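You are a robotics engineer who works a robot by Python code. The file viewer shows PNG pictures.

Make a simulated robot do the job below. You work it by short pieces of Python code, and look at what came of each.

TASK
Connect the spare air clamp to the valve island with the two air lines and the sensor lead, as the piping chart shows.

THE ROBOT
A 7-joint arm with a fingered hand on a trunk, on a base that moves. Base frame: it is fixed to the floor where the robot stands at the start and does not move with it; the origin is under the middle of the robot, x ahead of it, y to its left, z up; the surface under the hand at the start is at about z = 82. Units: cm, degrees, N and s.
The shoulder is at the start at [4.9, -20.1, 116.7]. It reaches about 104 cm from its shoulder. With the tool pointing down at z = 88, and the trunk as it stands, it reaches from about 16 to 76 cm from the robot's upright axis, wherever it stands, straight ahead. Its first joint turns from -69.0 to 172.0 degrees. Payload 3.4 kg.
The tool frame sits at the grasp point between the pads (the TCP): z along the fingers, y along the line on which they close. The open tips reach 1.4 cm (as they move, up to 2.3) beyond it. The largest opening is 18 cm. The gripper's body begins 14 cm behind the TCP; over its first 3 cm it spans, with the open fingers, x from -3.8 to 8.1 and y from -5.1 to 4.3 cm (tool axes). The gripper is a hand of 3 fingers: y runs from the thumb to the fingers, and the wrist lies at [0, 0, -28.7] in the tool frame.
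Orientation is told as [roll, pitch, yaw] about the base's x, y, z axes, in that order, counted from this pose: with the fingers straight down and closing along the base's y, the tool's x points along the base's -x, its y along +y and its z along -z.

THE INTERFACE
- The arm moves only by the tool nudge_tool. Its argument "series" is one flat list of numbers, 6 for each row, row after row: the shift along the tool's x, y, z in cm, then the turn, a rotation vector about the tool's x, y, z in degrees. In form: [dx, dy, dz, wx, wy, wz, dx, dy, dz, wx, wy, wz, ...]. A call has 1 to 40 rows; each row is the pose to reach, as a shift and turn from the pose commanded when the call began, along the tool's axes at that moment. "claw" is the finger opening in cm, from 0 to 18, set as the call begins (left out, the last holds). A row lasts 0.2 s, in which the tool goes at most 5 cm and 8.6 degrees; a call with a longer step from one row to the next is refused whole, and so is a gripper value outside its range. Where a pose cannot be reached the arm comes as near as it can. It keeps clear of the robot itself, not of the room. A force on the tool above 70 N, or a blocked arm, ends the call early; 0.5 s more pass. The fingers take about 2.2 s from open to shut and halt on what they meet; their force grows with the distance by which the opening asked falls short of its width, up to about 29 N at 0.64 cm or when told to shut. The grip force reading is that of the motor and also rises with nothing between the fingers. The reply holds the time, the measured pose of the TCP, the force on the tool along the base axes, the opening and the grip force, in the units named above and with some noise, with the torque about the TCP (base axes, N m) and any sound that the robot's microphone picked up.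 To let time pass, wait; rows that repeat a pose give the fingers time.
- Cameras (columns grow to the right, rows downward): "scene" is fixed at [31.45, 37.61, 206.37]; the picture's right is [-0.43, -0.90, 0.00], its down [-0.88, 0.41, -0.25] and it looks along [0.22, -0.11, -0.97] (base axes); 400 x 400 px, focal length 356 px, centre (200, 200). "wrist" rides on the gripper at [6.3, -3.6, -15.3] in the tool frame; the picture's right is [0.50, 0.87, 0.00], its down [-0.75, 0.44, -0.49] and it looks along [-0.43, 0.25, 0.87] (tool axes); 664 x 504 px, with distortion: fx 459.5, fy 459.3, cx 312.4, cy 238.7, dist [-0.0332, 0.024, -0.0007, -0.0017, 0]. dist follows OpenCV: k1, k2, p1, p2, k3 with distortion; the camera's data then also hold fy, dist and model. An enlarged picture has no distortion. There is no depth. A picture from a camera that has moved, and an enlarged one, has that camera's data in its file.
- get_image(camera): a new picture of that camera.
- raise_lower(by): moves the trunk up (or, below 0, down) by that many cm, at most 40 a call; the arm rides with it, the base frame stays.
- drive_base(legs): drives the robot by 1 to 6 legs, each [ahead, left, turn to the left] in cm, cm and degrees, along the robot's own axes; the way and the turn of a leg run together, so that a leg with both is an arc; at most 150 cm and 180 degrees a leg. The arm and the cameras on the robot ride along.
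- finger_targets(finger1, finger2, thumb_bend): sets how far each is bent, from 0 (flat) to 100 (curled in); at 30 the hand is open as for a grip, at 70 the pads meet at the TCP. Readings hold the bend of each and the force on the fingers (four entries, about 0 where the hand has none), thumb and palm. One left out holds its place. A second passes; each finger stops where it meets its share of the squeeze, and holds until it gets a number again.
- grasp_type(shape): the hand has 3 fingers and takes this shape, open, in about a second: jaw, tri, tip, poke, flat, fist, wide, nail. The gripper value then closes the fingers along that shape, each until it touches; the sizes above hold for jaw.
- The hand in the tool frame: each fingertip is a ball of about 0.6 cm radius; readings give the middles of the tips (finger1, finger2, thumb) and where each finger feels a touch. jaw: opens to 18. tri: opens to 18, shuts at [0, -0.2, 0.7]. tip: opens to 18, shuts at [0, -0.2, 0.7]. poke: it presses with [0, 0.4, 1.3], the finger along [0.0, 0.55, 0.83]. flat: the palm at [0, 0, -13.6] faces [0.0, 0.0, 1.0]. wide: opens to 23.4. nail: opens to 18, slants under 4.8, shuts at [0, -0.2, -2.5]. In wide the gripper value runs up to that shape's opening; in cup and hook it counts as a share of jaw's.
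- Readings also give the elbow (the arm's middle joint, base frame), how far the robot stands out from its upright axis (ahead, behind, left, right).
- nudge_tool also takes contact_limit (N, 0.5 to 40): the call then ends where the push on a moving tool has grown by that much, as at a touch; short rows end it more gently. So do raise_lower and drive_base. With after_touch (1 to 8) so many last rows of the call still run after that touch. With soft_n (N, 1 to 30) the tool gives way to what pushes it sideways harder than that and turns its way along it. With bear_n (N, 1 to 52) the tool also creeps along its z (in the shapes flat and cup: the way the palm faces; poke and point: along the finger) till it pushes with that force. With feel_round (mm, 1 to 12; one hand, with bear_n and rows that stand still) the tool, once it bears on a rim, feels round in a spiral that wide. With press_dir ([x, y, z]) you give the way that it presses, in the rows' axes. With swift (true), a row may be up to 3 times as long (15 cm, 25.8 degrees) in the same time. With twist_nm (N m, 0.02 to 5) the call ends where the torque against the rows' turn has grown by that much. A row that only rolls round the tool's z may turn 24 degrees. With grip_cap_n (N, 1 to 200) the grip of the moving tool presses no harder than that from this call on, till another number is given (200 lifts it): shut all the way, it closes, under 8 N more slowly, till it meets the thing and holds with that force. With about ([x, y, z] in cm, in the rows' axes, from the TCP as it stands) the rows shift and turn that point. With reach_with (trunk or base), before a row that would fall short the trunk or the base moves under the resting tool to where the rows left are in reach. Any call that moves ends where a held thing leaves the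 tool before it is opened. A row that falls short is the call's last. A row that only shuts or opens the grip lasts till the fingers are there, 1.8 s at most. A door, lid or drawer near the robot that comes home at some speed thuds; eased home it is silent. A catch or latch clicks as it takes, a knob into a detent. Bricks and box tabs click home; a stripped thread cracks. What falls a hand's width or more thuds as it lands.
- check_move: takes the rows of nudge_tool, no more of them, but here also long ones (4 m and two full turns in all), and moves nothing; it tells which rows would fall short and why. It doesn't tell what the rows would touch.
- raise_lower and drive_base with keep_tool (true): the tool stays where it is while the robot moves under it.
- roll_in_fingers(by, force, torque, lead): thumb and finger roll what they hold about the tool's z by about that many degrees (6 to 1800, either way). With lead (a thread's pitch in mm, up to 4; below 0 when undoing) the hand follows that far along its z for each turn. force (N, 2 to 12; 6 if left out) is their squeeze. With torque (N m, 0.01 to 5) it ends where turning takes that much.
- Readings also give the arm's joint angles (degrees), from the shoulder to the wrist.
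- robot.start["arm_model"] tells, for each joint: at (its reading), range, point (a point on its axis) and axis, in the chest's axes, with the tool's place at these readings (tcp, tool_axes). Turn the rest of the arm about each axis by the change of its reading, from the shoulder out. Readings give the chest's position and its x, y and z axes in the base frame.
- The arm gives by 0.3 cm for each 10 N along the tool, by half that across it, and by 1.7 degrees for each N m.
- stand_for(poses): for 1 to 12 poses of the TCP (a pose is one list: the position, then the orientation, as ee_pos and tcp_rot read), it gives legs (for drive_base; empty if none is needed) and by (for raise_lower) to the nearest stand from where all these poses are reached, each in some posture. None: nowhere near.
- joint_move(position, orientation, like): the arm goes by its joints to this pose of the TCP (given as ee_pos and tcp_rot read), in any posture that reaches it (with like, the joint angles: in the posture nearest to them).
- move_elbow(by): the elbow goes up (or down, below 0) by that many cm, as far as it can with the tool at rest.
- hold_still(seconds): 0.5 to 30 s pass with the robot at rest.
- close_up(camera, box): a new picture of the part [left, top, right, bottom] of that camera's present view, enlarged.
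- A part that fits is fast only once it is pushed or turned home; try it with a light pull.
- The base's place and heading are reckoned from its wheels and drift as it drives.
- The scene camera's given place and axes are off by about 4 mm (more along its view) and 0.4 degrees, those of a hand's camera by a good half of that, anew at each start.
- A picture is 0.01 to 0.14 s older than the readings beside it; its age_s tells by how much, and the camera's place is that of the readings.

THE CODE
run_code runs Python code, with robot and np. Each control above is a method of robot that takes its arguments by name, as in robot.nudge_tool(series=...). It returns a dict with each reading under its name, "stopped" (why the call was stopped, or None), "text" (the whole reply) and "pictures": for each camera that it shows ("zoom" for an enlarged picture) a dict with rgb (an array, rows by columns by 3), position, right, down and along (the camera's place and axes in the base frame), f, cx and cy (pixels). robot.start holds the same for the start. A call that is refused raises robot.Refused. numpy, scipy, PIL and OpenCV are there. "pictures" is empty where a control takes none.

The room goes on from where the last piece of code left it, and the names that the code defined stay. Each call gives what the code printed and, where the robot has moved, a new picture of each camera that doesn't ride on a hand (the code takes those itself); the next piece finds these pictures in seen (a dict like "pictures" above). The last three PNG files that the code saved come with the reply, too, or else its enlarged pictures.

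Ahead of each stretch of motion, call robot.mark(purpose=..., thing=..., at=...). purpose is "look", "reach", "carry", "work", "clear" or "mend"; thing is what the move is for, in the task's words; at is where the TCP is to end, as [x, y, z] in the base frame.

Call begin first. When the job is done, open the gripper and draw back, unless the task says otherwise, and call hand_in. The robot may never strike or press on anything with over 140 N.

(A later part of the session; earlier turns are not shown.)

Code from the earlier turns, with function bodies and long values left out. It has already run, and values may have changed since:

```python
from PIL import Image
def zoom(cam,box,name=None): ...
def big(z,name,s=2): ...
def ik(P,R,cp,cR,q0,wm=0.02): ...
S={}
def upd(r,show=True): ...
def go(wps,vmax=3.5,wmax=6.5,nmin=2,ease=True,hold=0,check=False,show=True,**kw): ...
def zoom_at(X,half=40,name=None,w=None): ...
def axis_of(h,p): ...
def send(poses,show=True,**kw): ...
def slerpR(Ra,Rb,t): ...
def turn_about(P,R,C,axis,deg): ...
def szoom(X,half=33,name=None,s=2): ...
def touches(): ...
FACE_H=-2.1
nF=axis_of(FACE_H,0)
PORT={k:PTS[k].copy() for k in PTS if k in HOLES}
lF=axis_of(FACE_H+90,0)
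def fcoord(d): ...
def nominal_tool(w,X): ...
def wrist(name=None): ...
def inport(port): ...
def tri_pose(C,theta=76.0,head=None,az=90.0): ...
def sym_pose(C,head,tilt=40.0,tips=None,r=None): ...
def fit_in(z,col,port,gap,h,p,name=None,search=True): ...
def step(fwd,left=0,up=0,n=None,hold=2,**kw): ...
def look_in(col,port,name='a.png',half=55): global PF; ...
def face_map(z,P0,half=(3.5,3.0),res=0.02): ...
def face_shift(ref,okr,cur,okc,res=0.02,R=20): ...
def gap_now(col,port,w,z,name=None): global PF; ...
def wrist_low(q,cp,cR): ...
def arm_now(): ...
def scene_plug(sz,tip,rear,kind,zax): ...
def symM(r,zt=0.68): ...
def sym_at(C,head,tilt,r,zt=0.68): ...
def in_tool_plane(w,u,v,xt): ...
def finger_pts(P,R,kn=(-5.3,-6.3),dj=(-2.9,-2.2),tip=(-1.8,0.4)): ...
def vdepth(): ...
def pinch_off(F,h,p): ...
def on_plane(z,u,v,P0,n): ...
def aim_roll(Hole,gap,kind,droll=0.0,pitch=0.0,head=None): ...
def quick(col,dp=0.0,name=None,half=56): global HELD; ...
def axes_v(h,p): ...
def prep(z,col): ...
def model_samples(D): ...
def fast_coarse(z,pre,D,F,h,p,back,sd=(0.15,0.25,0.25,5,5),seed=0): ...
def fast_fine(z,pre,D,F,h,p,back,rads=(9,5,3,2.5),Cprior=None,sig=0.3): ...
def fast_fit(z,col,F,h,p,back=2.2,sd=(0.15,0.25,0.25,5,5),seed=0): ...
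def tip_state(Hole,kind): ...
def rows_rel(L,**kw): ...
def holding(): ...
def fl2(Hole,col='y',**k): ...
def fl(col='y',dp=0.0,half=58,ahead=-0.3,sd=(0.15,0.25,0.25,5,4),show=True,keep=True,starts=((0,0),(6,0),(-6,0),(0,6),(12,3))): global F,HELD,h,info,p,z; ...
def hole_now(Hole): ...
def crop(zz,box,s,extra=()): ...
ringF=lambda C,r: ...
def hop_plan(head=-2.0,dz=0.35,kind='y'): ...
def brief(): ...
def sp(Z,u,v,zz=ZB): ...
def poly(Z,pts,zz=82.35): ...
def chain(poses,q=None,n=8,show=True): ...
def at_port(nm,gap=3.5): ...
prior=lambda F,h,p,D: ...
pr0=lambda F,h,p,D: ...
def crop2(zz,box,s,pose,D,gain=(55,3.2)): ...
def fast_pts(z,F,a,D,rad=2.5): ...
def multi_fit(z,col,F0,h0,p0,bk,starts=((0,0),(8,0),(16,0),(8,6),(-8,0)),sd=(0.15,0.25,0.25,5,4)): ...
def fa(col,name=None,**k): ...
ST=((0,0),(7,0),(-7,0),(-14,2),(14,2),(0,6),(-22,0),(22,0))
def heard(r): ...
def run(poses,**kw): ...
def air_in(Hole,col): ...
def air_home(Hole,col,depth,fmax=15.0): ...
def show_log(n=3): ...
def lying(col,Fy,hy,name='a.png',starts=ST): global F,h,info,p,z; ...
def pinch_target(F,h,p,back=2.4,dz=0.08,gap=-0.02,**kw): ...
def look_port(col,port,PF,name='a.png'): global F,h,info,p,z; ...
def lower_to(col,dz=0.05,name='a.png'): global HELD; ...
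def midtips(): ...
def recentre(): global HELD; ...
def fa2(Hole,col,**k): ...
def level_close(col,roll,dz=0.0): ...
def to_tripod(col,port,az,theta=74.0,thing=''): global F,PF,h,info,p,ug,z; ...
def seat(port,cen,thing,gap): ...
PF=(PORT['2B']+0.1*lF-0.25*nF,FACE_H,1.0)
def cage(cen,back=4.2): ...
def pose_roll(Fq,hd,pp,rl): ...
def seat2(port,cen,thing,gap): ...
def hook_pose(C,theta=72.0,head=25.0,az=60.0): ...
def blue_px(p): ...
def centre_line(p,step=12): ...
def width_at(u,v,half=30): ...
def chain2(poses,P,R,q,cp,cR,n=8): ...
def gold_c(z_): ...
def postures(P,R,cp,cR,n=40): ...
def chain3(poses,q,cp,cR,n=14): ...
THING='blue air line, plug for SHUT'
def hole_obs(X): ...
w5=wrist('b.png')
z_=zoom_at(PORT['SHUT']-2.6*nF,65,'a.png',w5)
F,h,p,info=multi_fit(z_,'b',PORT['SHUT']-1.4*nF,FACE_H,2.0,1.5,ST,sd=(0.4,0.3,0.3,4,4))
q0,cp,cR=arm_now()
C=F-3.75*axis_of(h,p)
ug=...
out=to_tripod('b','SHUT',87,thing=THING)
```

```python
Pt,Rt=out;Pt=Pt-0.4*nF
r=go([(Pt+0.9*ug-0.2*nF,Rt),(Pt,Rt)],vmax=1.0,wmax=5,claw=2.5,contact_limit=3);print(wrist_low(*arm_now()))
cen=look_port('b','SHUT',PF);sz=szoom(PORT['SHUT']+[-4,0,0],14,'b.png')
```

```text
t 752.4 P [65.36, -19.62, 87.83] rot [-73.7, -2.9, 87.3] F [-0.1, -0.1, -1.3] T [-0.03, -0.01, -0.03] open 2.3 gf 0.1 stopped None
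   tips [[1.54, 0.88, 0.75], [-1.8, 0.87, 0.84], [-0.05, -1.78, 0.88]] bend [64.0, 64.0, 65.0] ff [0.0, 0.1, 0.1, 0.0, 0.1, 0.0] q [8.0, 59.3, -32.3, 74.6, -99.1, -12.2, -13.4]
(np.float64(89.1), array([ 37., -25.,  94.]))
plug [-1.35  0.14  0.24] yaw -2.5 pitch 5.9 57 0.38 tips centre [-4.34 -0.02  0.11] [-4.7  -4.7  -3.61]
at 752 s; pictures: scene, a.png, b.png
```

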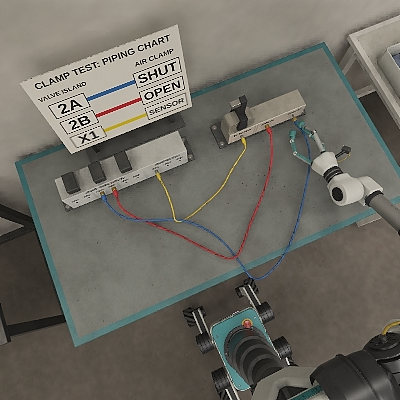

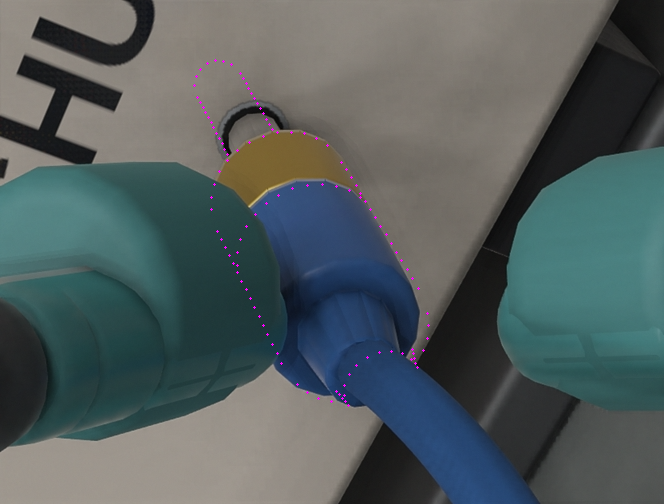

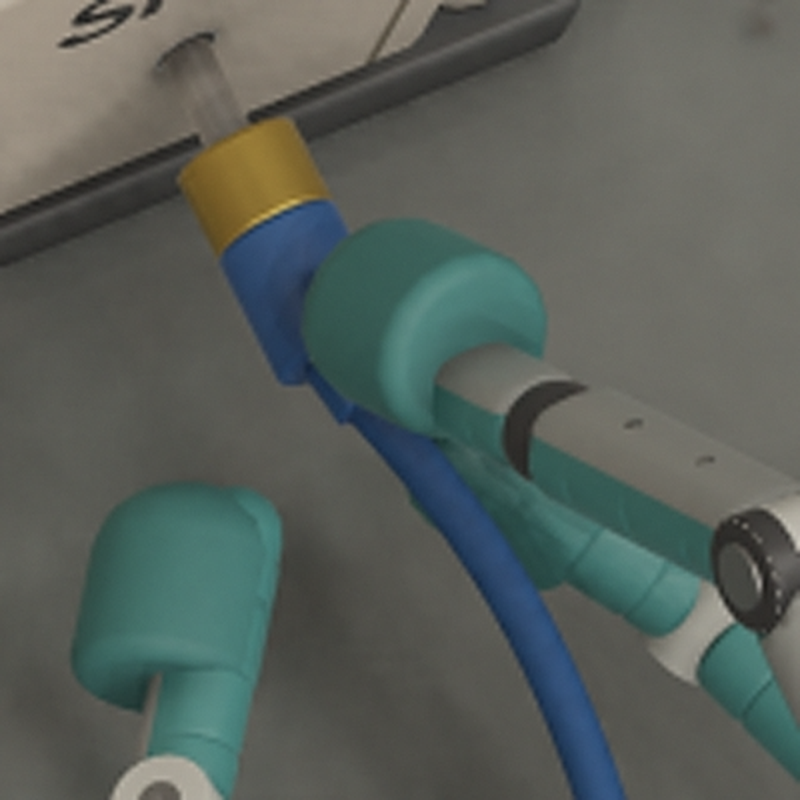

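```python
r=seat2('SHUT',cen,THING,1.4)
```

```text
t 754.5 P [65.65, -19.6, 87.76] rot [-73.8, -2.9, 87.3] F [0.4, 0.9, 2.1] T [0.01, -0.05, 0.0] open 0.9 gf 5.1 stopped stopped in row 3: the force on the tool changed by as much as was asked; the commanded pose now lies on the row's line, as far along as the tool got
   tips [[0.77, 0.47, 0.58], [-0.49, 0.28, 0.57], [0.03, -0.99, 0.68]] bend [69.0, 70.0, 68.0] ff [0.0, 0.9, 0.1, 0.0, 4.1, 0.0] q [8.8, 59.4, -33.1, 74.1, -100.0, -12.3, -12.1]
   touch 1 tip [ 66.14 -19.11  87.36] d [ 0.44 -0.33  0.14]
   touch 2 tip [ 66.57 -19.71  88.52] d [ 0.24 -0.08 -0.32]
t 755.3 P [65.65, -19.61, 87.76] rot [-73.8, -3.0, 87.2] F [-0.5, 0.6, 2.7] T [-0.04, -0.03, 0.03] open 0.9 gf 4.9 stopped None
   tips [[0.77, 0.47, 0.58], [-0.49, 0.28, 0.57], [0.03, -0.99, 0.68]] bend [69.0, 70.0, 68.0] ff [0.1, 0.9, 0.1, 0.0, 3.9, 0.0] q [8.8, 59.5, -33.1, 74.1, -100.0, -12.2, -12.1]
   touch 1 tip [ 66.14 -19.12  87.36] d [ 0.32 -0.3   0.22]
   touch 2 tip [ 66.57 -19.73  88.52] d [ 0.4   0.01 -0.29]
[-0.16, 0.16, 1.81]
at 755 s; pictures: scene, a.png, b.png
```

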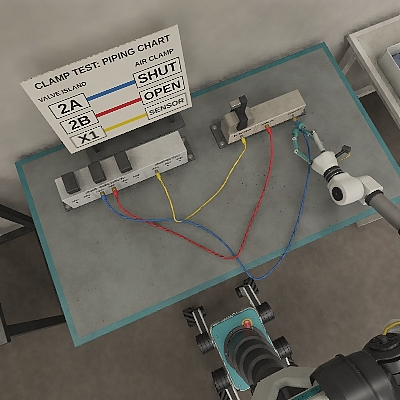

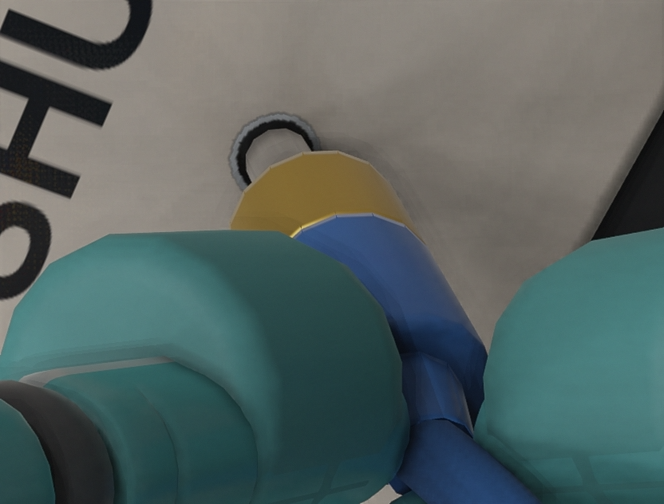

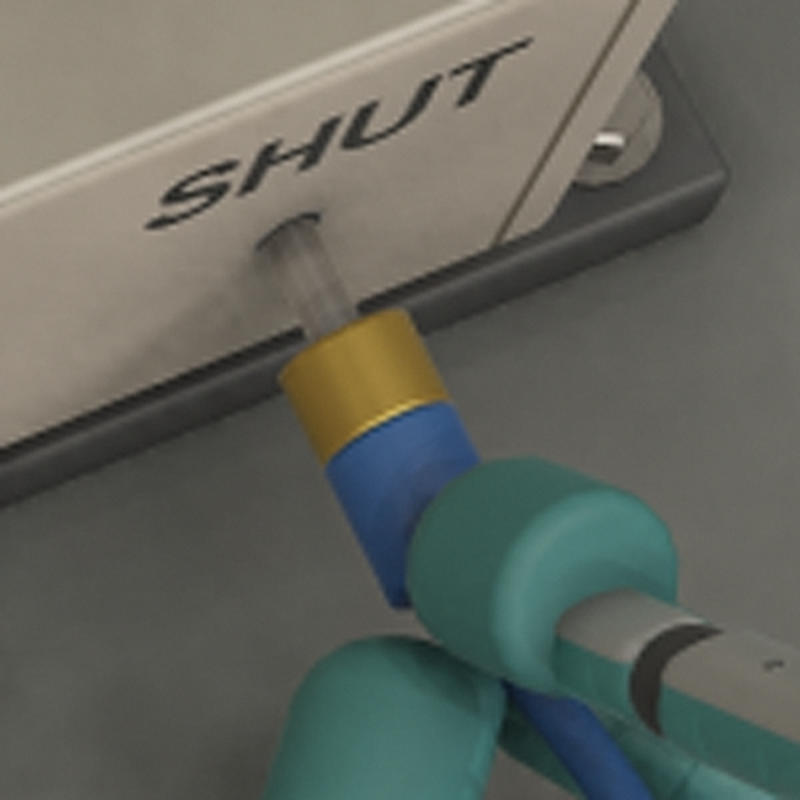

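```python
r=rows_rel([(0.03,0,0.08),(0.06,0,0.16),(0.06,0,0.16),(0.06,0,0.16),(0.06,0,0.16)],claw=0.0);touches();print(r['finger forces'],r['gripper_force'],r['opening'],r['ee_pos'])
w5=wrist();z_=zoom_at(PORT['SHUT']-3.0*nF,50,'a.png',w5)
```

```text
t 756.4 F [-0.2, -0.4, 1.0] [-0.91, -0.34, 1.34] ff 0.9 3.4 tips [[-0.49, 0.28, 0.57], [0.03, -0.99, 0.68]] None []
   touch 1 tip [ 66.15 -19.08  87.43] d [ 0.35 -0.34  0.18]
   touch 2 tip [ 66.58 -19.68  88.59] d [ 0.26 -0.15 -0.41]
[0.0, 0.9, 0.0, 0.0, 3.4, 0.0] 4.8 0.89 [65.66, -19.57, 87.83]
at 756 s; pictures: scene, a.png
```

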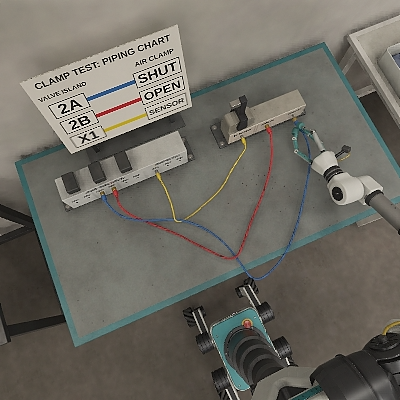

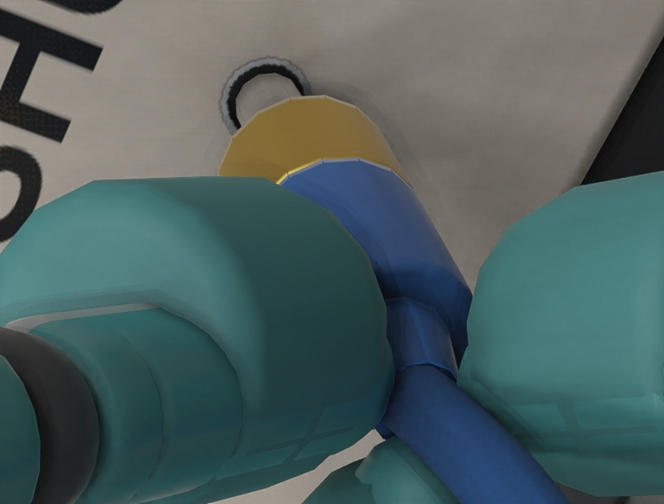

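```python
r=step(0.55,0,0.08,n=4,hold=2,contact_limit=9);touches()
w5=wrist();z_=zoom_at(PORT['SHUT']-2.5*nF,50,'a.png',w5);sz=szoom(PORT['SHUT']+[-1,0,0],12,'b.png')
```

```text
t 758.0 P [65.81, -19.54, 87.88] rot [-73.8, -3.0, 87.3] F [-2.8, 0.4, 1.5] T [0.01, -0.03, -0.01] open 0.88 gf 4.4 stopped stopped in row 5: the force on the tool changed by as much as was asked; the commanded pose now lies on the row's line, as far along as the tool got
   tips [[0.76, 0.52, 0.62], [-0.57, 0.41, 0.63], [-0.06, -0.94, 0.71]] bend [69.0, 70.0, 68.0] ff [0.1, 1.5, 0.0, 0.0, 4.4, 0.1] q [9.0, 59.3, -33.0, 74.0, -99.8, -12.0, -12.3]
   mean None []
   touch 1 tip [ 66.33 -18.96  87.34] d [ 0.32 -0.34  0.21]
   touch 2 tip [ 66.75 -19.56  88.59] d [ 0.3  -0.09 -0.26]
at 758 s; pictures: scene, a.png, b.png
```

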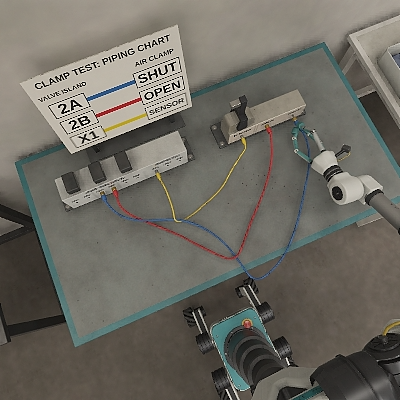

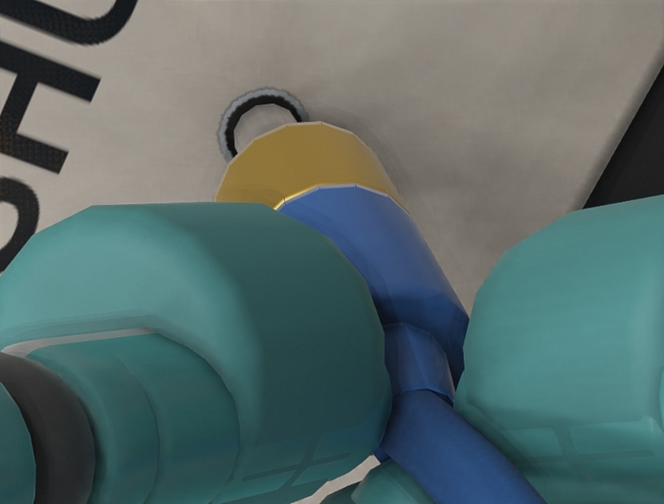

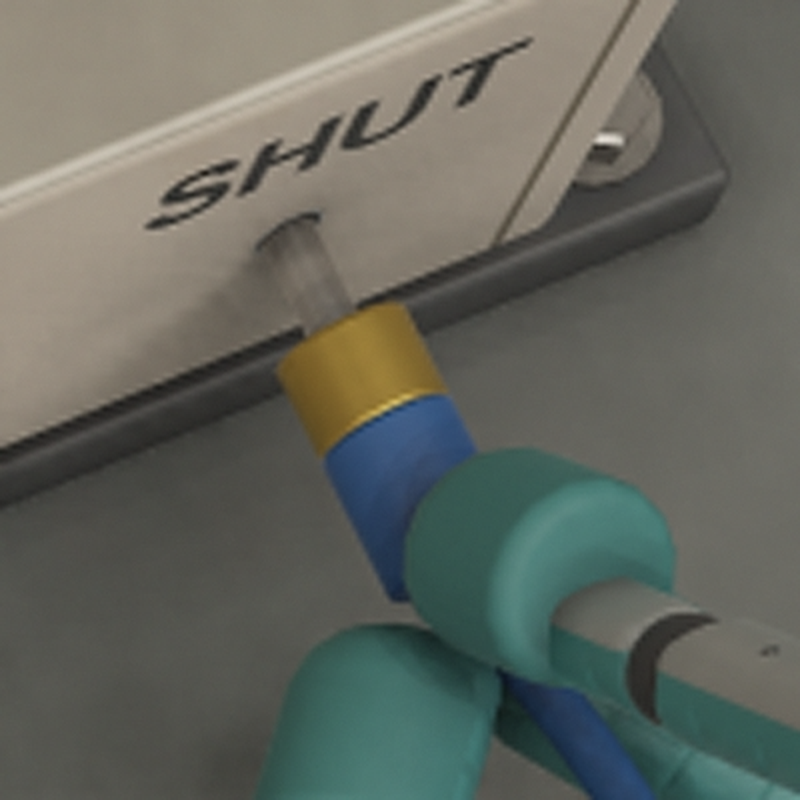

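```python
r=step(2.25,0,0.12,n=12,hold=2,contact_limit=20);touches();print(heard(r))
w5=wrist();z_=zoom_at(PORT['SHUT']-2.0*nF,50,'a.png',w5);sz=szoom(PORT['SHUT']+[-1,0,0],12,'b.png')
```

```text
t 760.1 P [66.06, -19.68, 88.0] rot [-74.0, -2.9, 87.2] F [-6.6, -0.4, 3.8] T [0.01, -0.06, 0.01] open 0.97 gf 5.0 stopped stopped in row 8: the force on the tool changed by as much as was asked; the commanded pose now lies on the row's line, as far along as the tool got
   tips [[0.76, 0.52, 0.62], [-0.57, 0.41, 0.63], [-0.04, -0.91, 0.64]] bend [69.0, 70.0, 68.0] ff [0.2, 2.3, 0.0, 0.0, 7.4, 0.1] q [10.1, 59.2, -33.8, 73.3, -100.7, -11.9, -11.5]
   mean None []
   touch 1 tip [ 66.58 -19.11  87.46] d [ 0.25 -0.41  0.18]
   touch 2 tip [ 66.93 -19.72  88.7 ] d [ 0.44 -0.12 -0.2 ]
[]
at 760 s; pictures: scene, a.png, b.png
```

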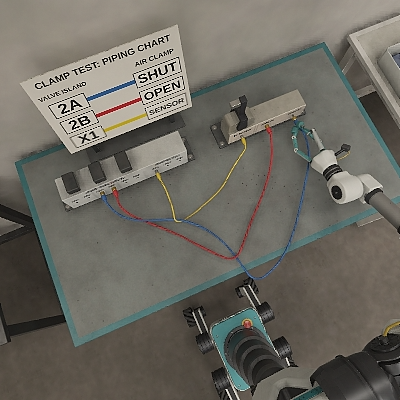

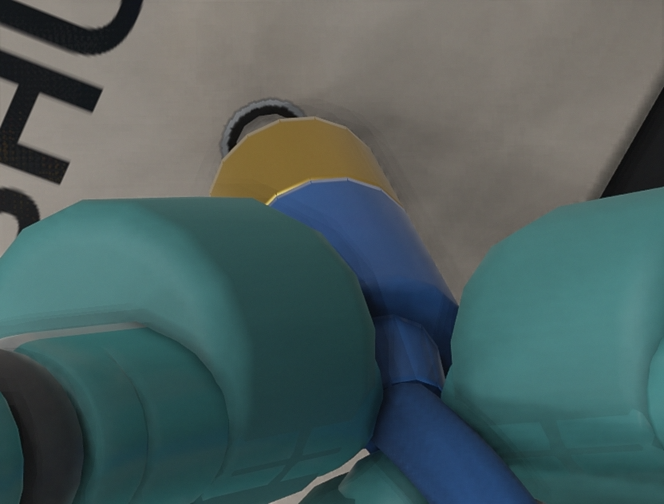

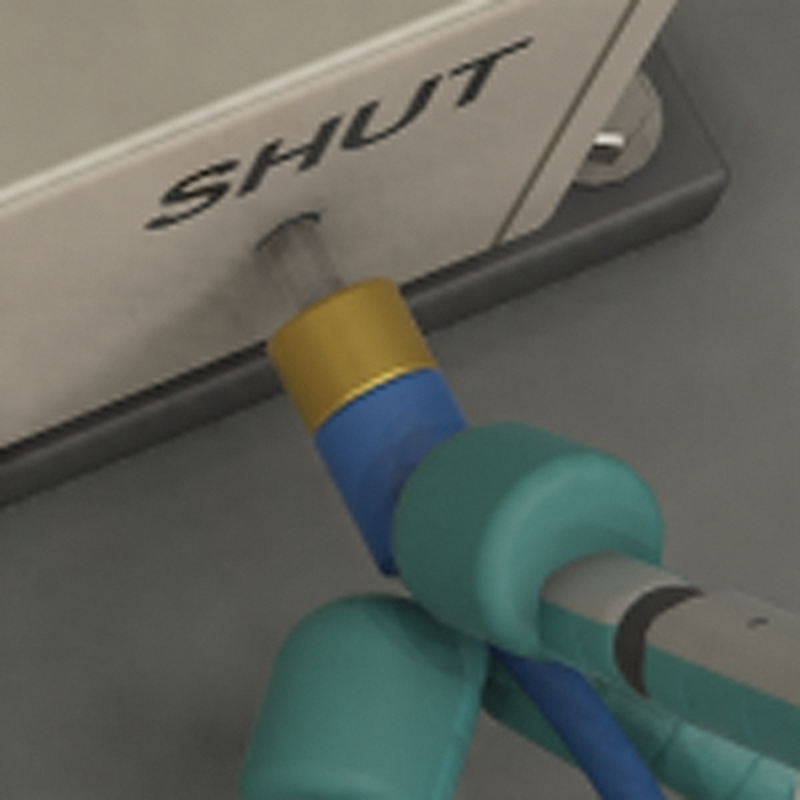

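```python
wrist();T=np.array(S['r']['fingertips']);Cth=S['P']+S['R']@T[2]
P_,R_=turn_about(S['P'],S['R'],Cth,lF,-6.0);print('tool z',S['R'][:,2],'->',R_[:,2],[ (P_+R_@t).round(2) for t in T],[(S['P']+S['R']@t).round(2) for t in T])
q0,cp,cR=arm_now();q_,e=ik(P_,R_,cp,cR,q0,wm=0.005);print(q_.round(0),wrist_low(q_,cp,cR),wrist_low(q0,cp,cR))
```

```text
tool z [ 0.96 -0.03 -0.28] -> [ 0.98 -0.03 -0.17] [array([ 66.69, -20.44,  87.26]), array([ 66.77, -19.12,  87.43]), array([ 66.99, -19.73,  88.7 ])] [array([ 66.54, -20.44,  87.29]), array([ 66.64, -19.12,  87.46]), array([ 66.99, -19.73,  88.7 ])]
[  13.   58.  -38.   69. -111.  -20.   -1.] (np.float64(88.1), array([ 38., -25.,  93.])) (np.float64(89.5), array([ 37., -25.,  95.]))
at 760 s; pictures: none, as the robot has not moved
```

```python
robot.mark(purpose='work',thing=THING,at=[float(x) for x in P_+1.0*nF])
P_,R_=turn_about(S['P'],S['R'],Cth,lF,-7.0)
r=run([(0.5*(S['P']+P_)-0.1*nF+[0,0,0.03],slerpR(S['R'],R_,0.5)),(P_-0.1*nF+[0,0,0.08],R_),(P_-0.1*nF+[0,0,0.08],R_),(P_-0.1*nF+[0,0,0.08],R_)]);touches();print(r['finger forces'])
r=upd(robot.finger_targets(finger1=72.5,finger2=72.5,thumb_bend=69.5));touches();print(r.get('mean force'),wrist_low(*arm_now()))
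w5=wrist();z_=zoom_at(PORT['SHUT']-2.5*nF,50,'a.png',w5);sz=szoom(PORT['SHUT']+[-1,0,0],12,'b.png')
```

```text
t 761.5 F [-4.8, -1.9, 1.7] [-4.75, -1.98, 2.21] ff 2.2 3.7 tips [[-0.47, 0.3, 0.47], [-0.04, -0.91, 0.64]]  []
   touch 0 tip [ 66.64 -20.27  87.29] d [0.23 0.36 0.36]
   touch 1 tip [ 66.59 -19.05  87.59] d [ 0.46 -0.46  0.05]
   touch 2 tip [ 66.93 -19.56  88.74] d [ 0.16 -0.13 -0.41]
[0.8, 2.2, 0.1, 0.0, 3.7, 0.1]
t 762.5 P [66.06, -19.52, 87.76] rot [-80.7, -3.0, 87.4] F [-5.7, -1.5, 0.5] T [0.0, -0.04, -0.01] open 0.19 gf 4.0 stopped None
   tips [[0.83, 0.5, 0.61], [-0.36, 0.21, 0.53], [-0.01, -1.08, 0.8]] bend [69.0, 71.0, 69.0] ff [0.9, 1.9, 0.0, 0.0, 4.9, 0.0] q [12.2, 58.1, -38.8, 69.5, -108.5, -22.1, -2.8]
   touch 0 tip [ 66.54 -20.34  87.13] d [0.33 0.35 0.5 ]
   touch 1 tip [ 66.57 -19.17  87.49] d [ 0.29 -0.33  0.26]
   touch 2 tip [ 67.02 -19.6   88.7 ] d [ 0.08 -0.16 -0.47]
[-5.65, -1.09, 1.46] (np.float64(87.4), array([ 37., -25.,  92.]))
at 763 s; pictures: scene, a.png, b.png
```

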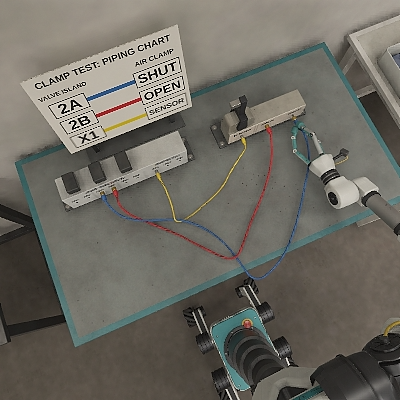

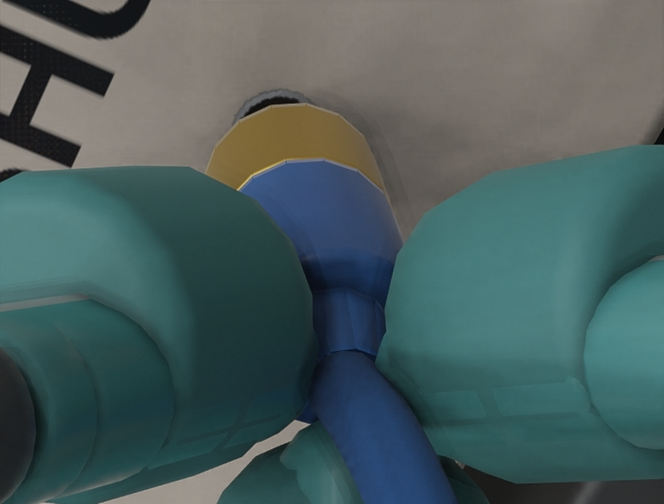

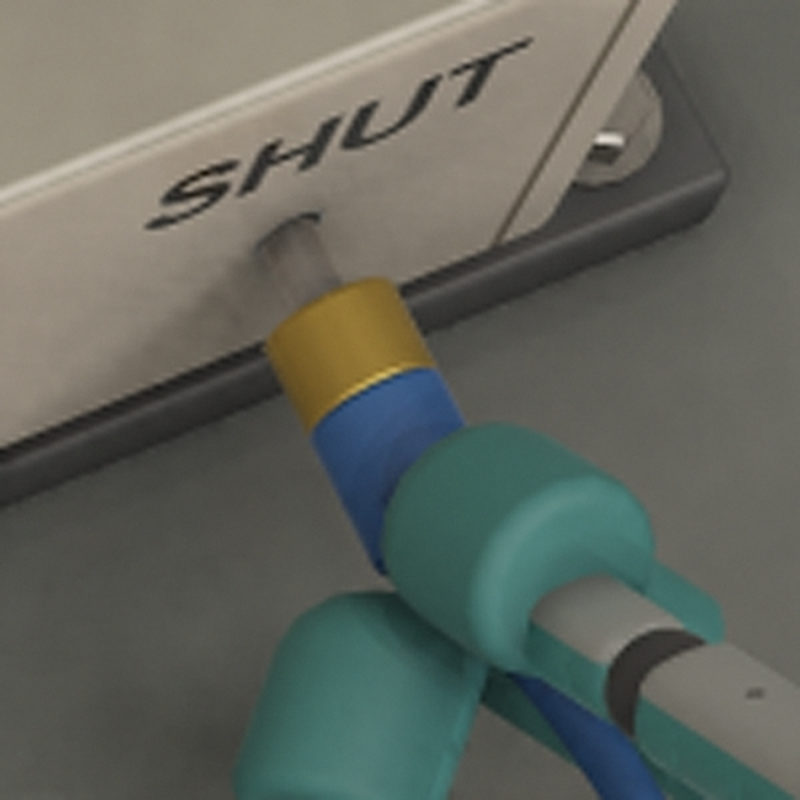

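```python
r=rows_rel([(0.1,-0.04,0.08),(0.28,-0.05,0.12)]+[(0.28+0.19*i,-0.05,0.12+0.012*i) for i in range(1,10)]+[(1.99,-0.05,0.23)]*2,contact_limit=19);touches();print(heard(r),r['ee_pos'],r['finger forces'])
w5=wrist();z_=zoom_at(PORT['SHUT']-2.0*nF,50,'a.png',w5);sz=szoom(PORT['SHUT']+[-1,0,0],12,'b.png')
```

```text
t 765.3 F [-16.8, 1.1, 2.0] None ff 6.7 8.8 tips [[-0.48, 0.28, 0.49], [0.0, -0.91, 0.72]] None ['heard: snap']
   touch 0 tip [ 67.76 -20.2   87.17] d [0.17 0.25 0.41]
   touch 1 tip [ 67.79 -19.    87.61] d [ 0.13 -0.39  0.18]
   touch 2 tip [ 68.19 -19.55  88.72] d [ 0.36 -0.13 -0.22]
['heard: snap'] [67.33, -19.48, 87.94] [2.7, 6.7, 0.1, 0.1, 8.8, 0.0]
at 765 s; pictures: scene, a.png, b.png
```

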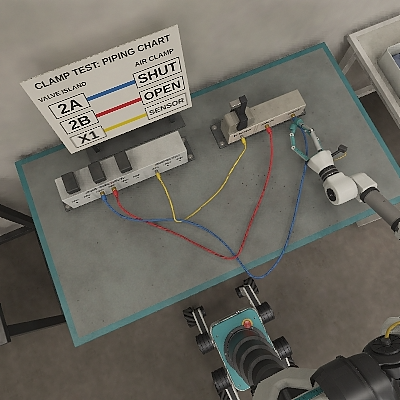

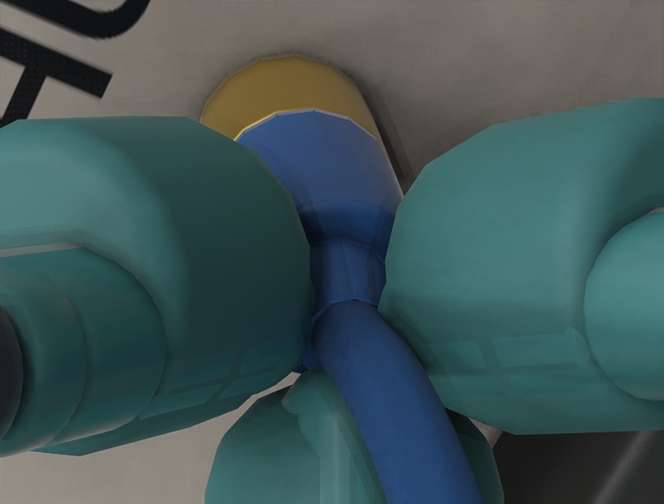

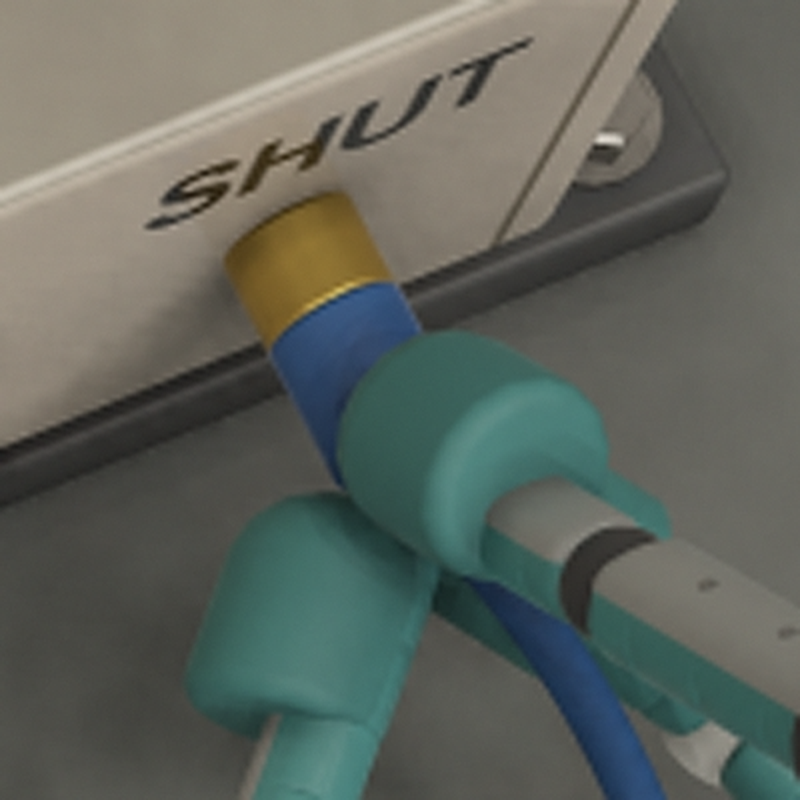

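```python
robot.mark(purpose='work',thing='blue air line in SHUT: light pull check',at=[float(x) for x in S['P']-0.6*nF])
r=step(-1.15,0,0.0,n=6,hold=3,claw=0.0,grip_cap_n=14);touches();print(r['finger forces'])
w5=wrist();z_=zoom_at(PORT['SHUT']-2.0*nF,50,'a.png',w5);sz=szoom(PORT['SHUT']+[-1,0,0],12,'b.png')
```

```text
t 767.2 P [67.27, -19.71, 87.99] rot [-80.8, -3.0, 87.6] F [1.7, 0.9, 0.9] T [-0.01, -0.01, 0.03] open 0.78 gf 5.3 stopped None
   tips [[0.83, 0.58, 0.81], [-0.48, 0.28, 0.49], [0.0, -0.91, 0.72]] bend [68.0, 71.0, 68.0] ff [1.1, 1.9, 0.0, 0.1, 3.4, 0.0] q [14.4, 57.7, -39.9, 68.1, -109.8, -21.4, -1.1]
   mean [0.92, 1.43, 0.38] []
   touch 0 tip [ 67.94 -20.53  87.25] d [0.15 0.34 0.34]
   touch 1 tip [ 67.73 -19.23  87.66] d [ 0.35 -0.4   0.11]
   touch 2 tip [ 68.12 -19.79  88.77] d [-0.03  0.   -0.58]
[1.1, 1.9, 0.0, 0.1, 3.4, 0.0]
at 767 s; pictures: scene, a.png, b.png
```

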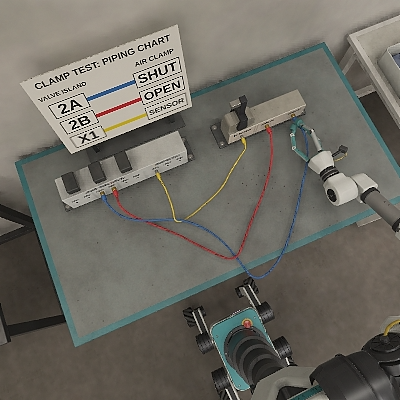

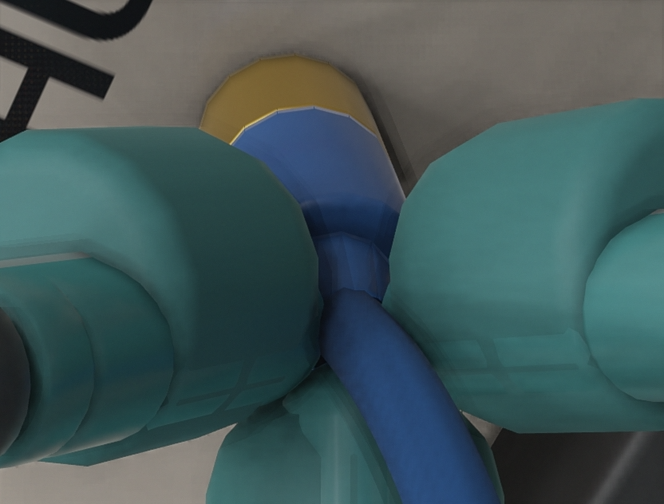

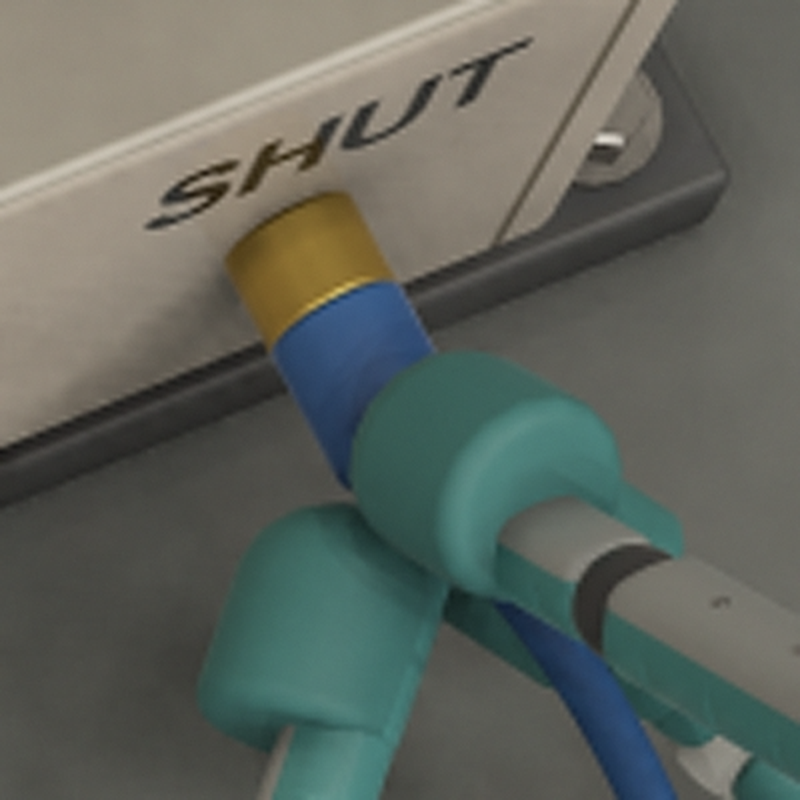

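```python
r=step(-0.36,0.03,0.02,n=3,hold=3);touches();print(r['finger forces'])
w5=wrist();z_=zoom_at(PORT['SHUT']-2.0*nF,50,'a.png',w5);sz=szoom(PORT['SHUT']+[-1,0,0],12,'b.png')
```

```text
t 768.5 P [67.01, -19.63, 88.07] rot [-80.7, -3.1, 87.5] F [4.9, 0.1, -0.6] T [0.04, -0.01, 0.03] open 0.74 gf 5.3 stopped None
   tips [[0.83, 0.58, 0.81], [-0.3, 0.24, 0.48], [0.03, -0.78, 0.77]] bend [68.0, 71.0, 68.0] ff [0.4, 0.7, 0.0, 0.0, 2.0, 0.0] q [13.9, 58.0, -39.5, 68.6, -109.2, -21.4, -1.7]
   mean [4.66, 0.35, -0.31] []
   touch 0 tip [ 67.68 -20.45  87.32] d [0.26 0.29 0.39]
   touch 1 tip [ 67.46 -19.33  87.77] d [ 0.48 -0.2   0.03]
   touch 2 tip [ 67.89 -19.73  88.71] d [ 0.04 -0.07 -0.43]
[0.4, 0.7, 0.0, 0.0, 2.0, 0.0]
at 769 s; pictures: scene, a.png, b.png
```

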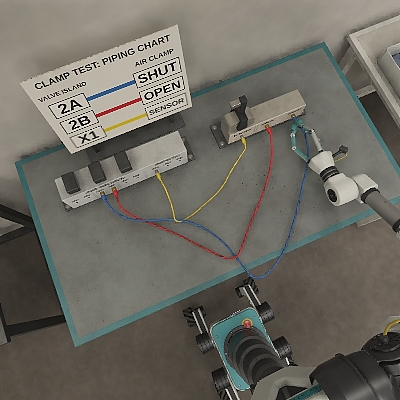

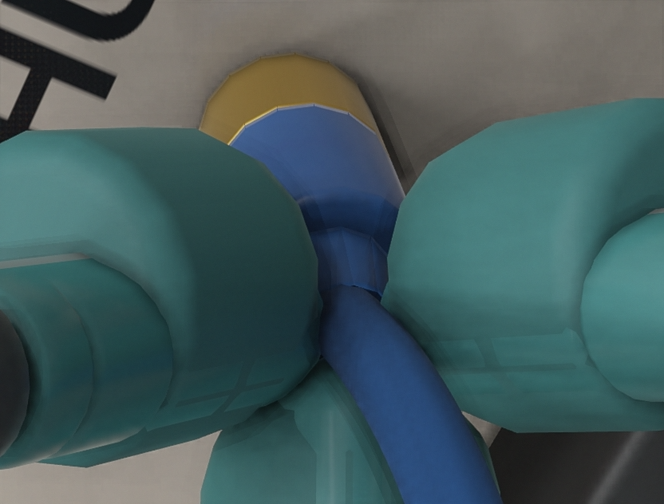

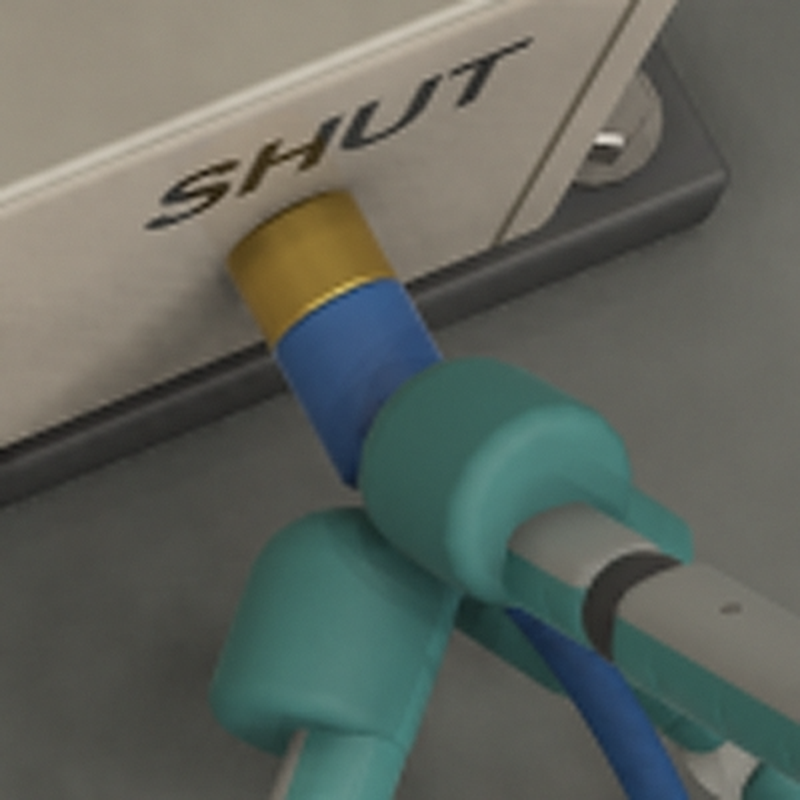

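```python
P0,R0=S['P'].copy(),S['R'].copy()
Pe,Re=tri_pose(np.array([52.,-22,103]),66,az=87)
robot.mark(purpose='clear',thing='blue air line in SHUT',at=[float(x) for x in Pe])
r=send([(P0,R0)],claw=3.6,grip_cap_n=200);touches()
wps=[(P0+2.0*ug-0.4*nF,R0),(P0+5.0*ug-2.0*nF,slerpR(R0,Re,0.2)),(Pe,Re)]
r=go(wps,vmax=2.0,wmax=5,check=True)
if 'every row' in r['text']:
    r=go(wps,vmax=2.0,wmax=5,claw=6.0)
w5=wrist('a.png');sc=robot.get_image(camera='scene')['pictures']['scene']; big(sc,'sc.png',2)
```

```text
t 770.4 P [66.98, -19.64, 88.05] rot [-80.6, -3.1, 87.5] F [-0.1, 0.3, 0.7] T [0.03, -0.01, 0.0] open 3.56 gf 0.1 stopped None
   tips [[2.1, 1.14, 0.74], [-2.06, 1.18, 0.76], [0.0, -2.43, 0.67]] bend [62.0, 62.0, 62.0] ff [0.0, 0.1, 0.0, 0.0, 0.0, 0.0] q [14.0, 57.8, -39.5, 68.5, -109.3, -21.4, -1.7]
14 every row is in reach
fingertips at the last pose, as now bent (base frame): [[51.2, -24.0, 101.8], [51.4, -19.8, 102.0], [52.7, -22.1, 105.2]]
t 774.4 P [51.12, -21.94, 103.27] rot [-66.3, -2.6, 86.8] F [0.3, 0.3, -0.8] T [0.01, -0.02, -0.03] open 5.96 gf 0.0 stopped None
   tips [[3.1, 1.76, 0.68], [-3.13, 1.78, 0.81], [0.04, -3.58, 0.68]] bend [57.0, 57.0, 57.0] ff [0.0, 0.0, 0.0, 0.1, 0.0, 0.0] q [-12.9, 112.9, -43.8, 111.3, -64.9, -37.7, -6.8]
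at 774 s; pictures: scene, a.png, sc.png
```

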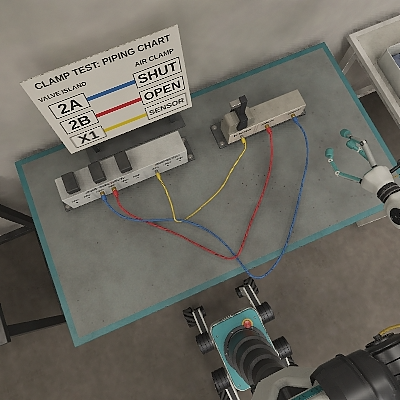

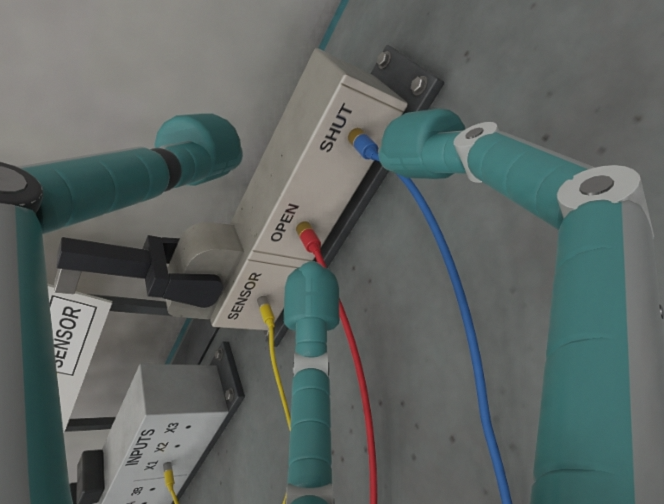

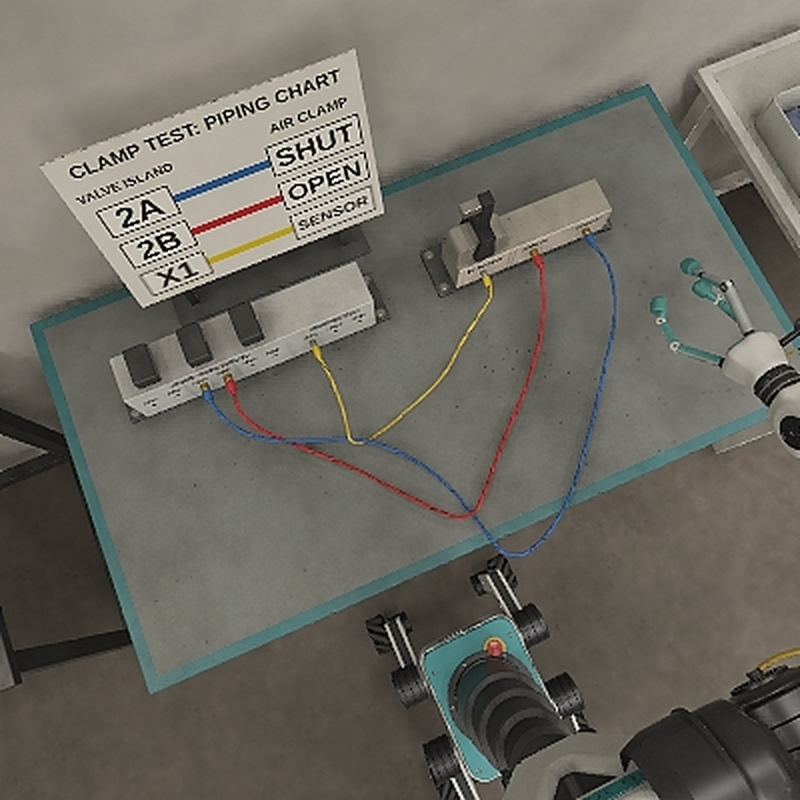

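```python
ims=[]
for k in ['2A','2B','X1','SHUT','OPEN','SENSOR']:
    z_=szoom(PORT[k]+[-0.3,0.7,0],11);ims.append(np.asarray(z_['rgb']).astype(np.uint8))
Image.fromarray(np.vstack([np.hstack(ims[:3]),np.hstack(ims[3:])])).save('a.png')
z1=szoom(np.array([76,46,88]),62,'b.png')
z2=zoom('wrist',[190,90,480,330],'c.png')
```

```text
at 774 s; pictures: a.png, b.png, c.png
```

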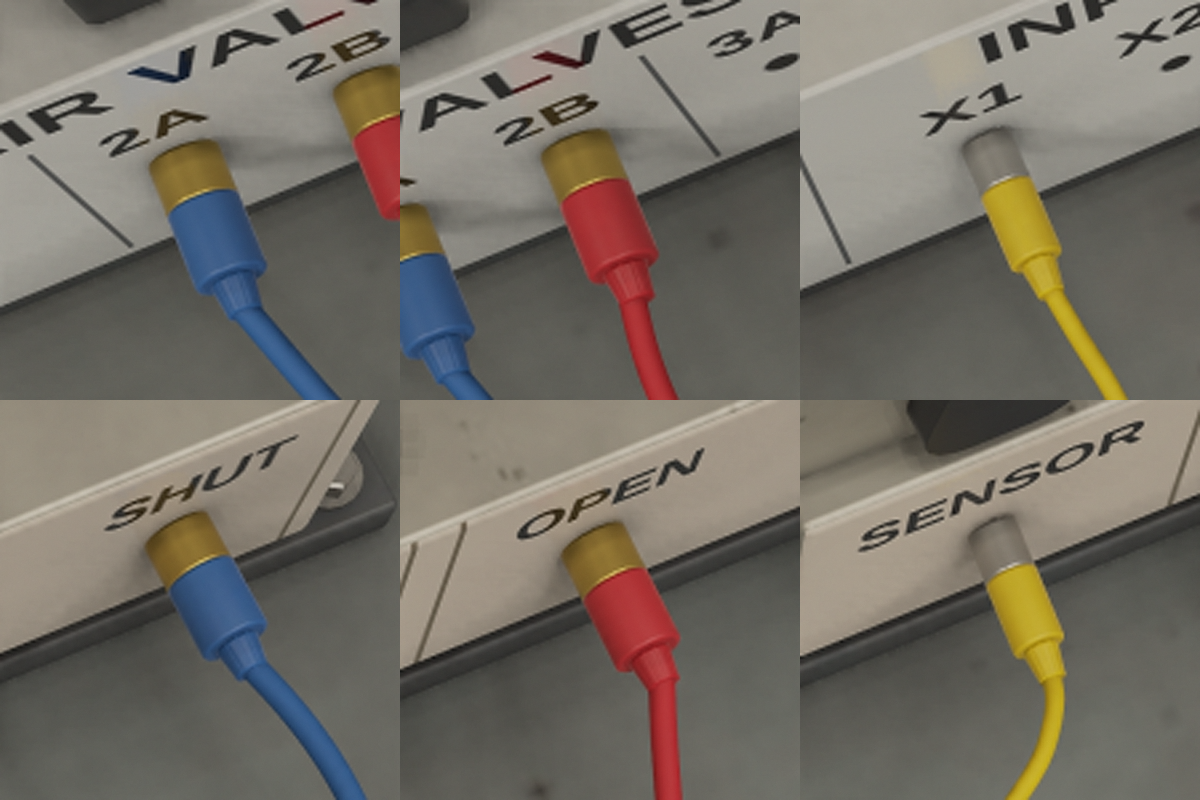

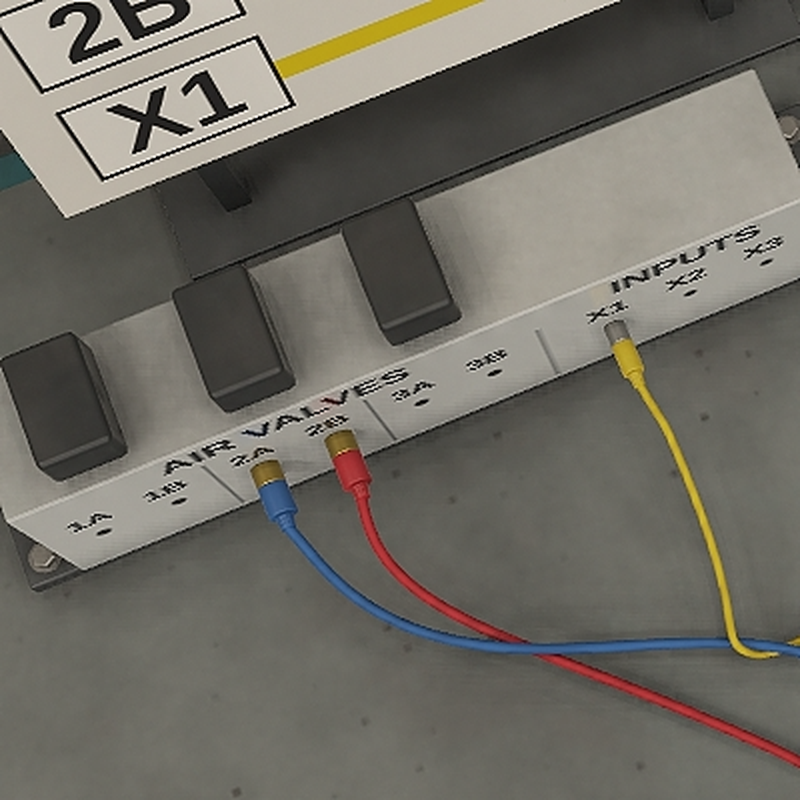

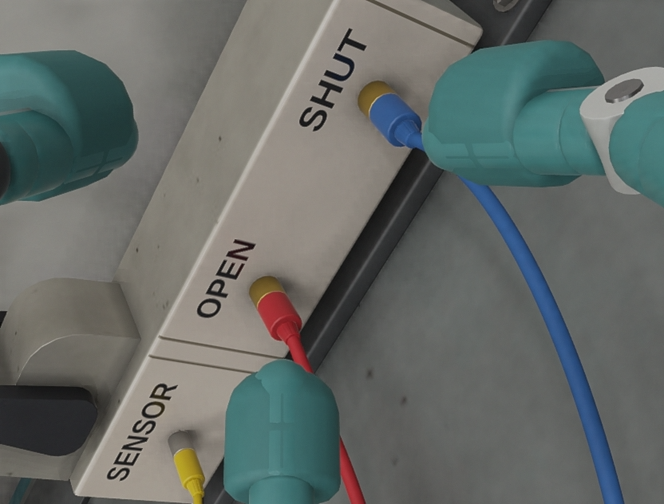

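```python
s0=np.asarray(robot.start['pictures']['scene']['rgb']).astype(np.uint8);s1=np.asarray(robot.get_image(camera='scene')['pictures']['scene']['rgb']).astype(np.uint8)
Image.fromarray(np.hstack([s0,s1])).resize((1600,800),Image.LANCZOS).save('a.png')
```

```text
at 774 s; pictures: a.png
```

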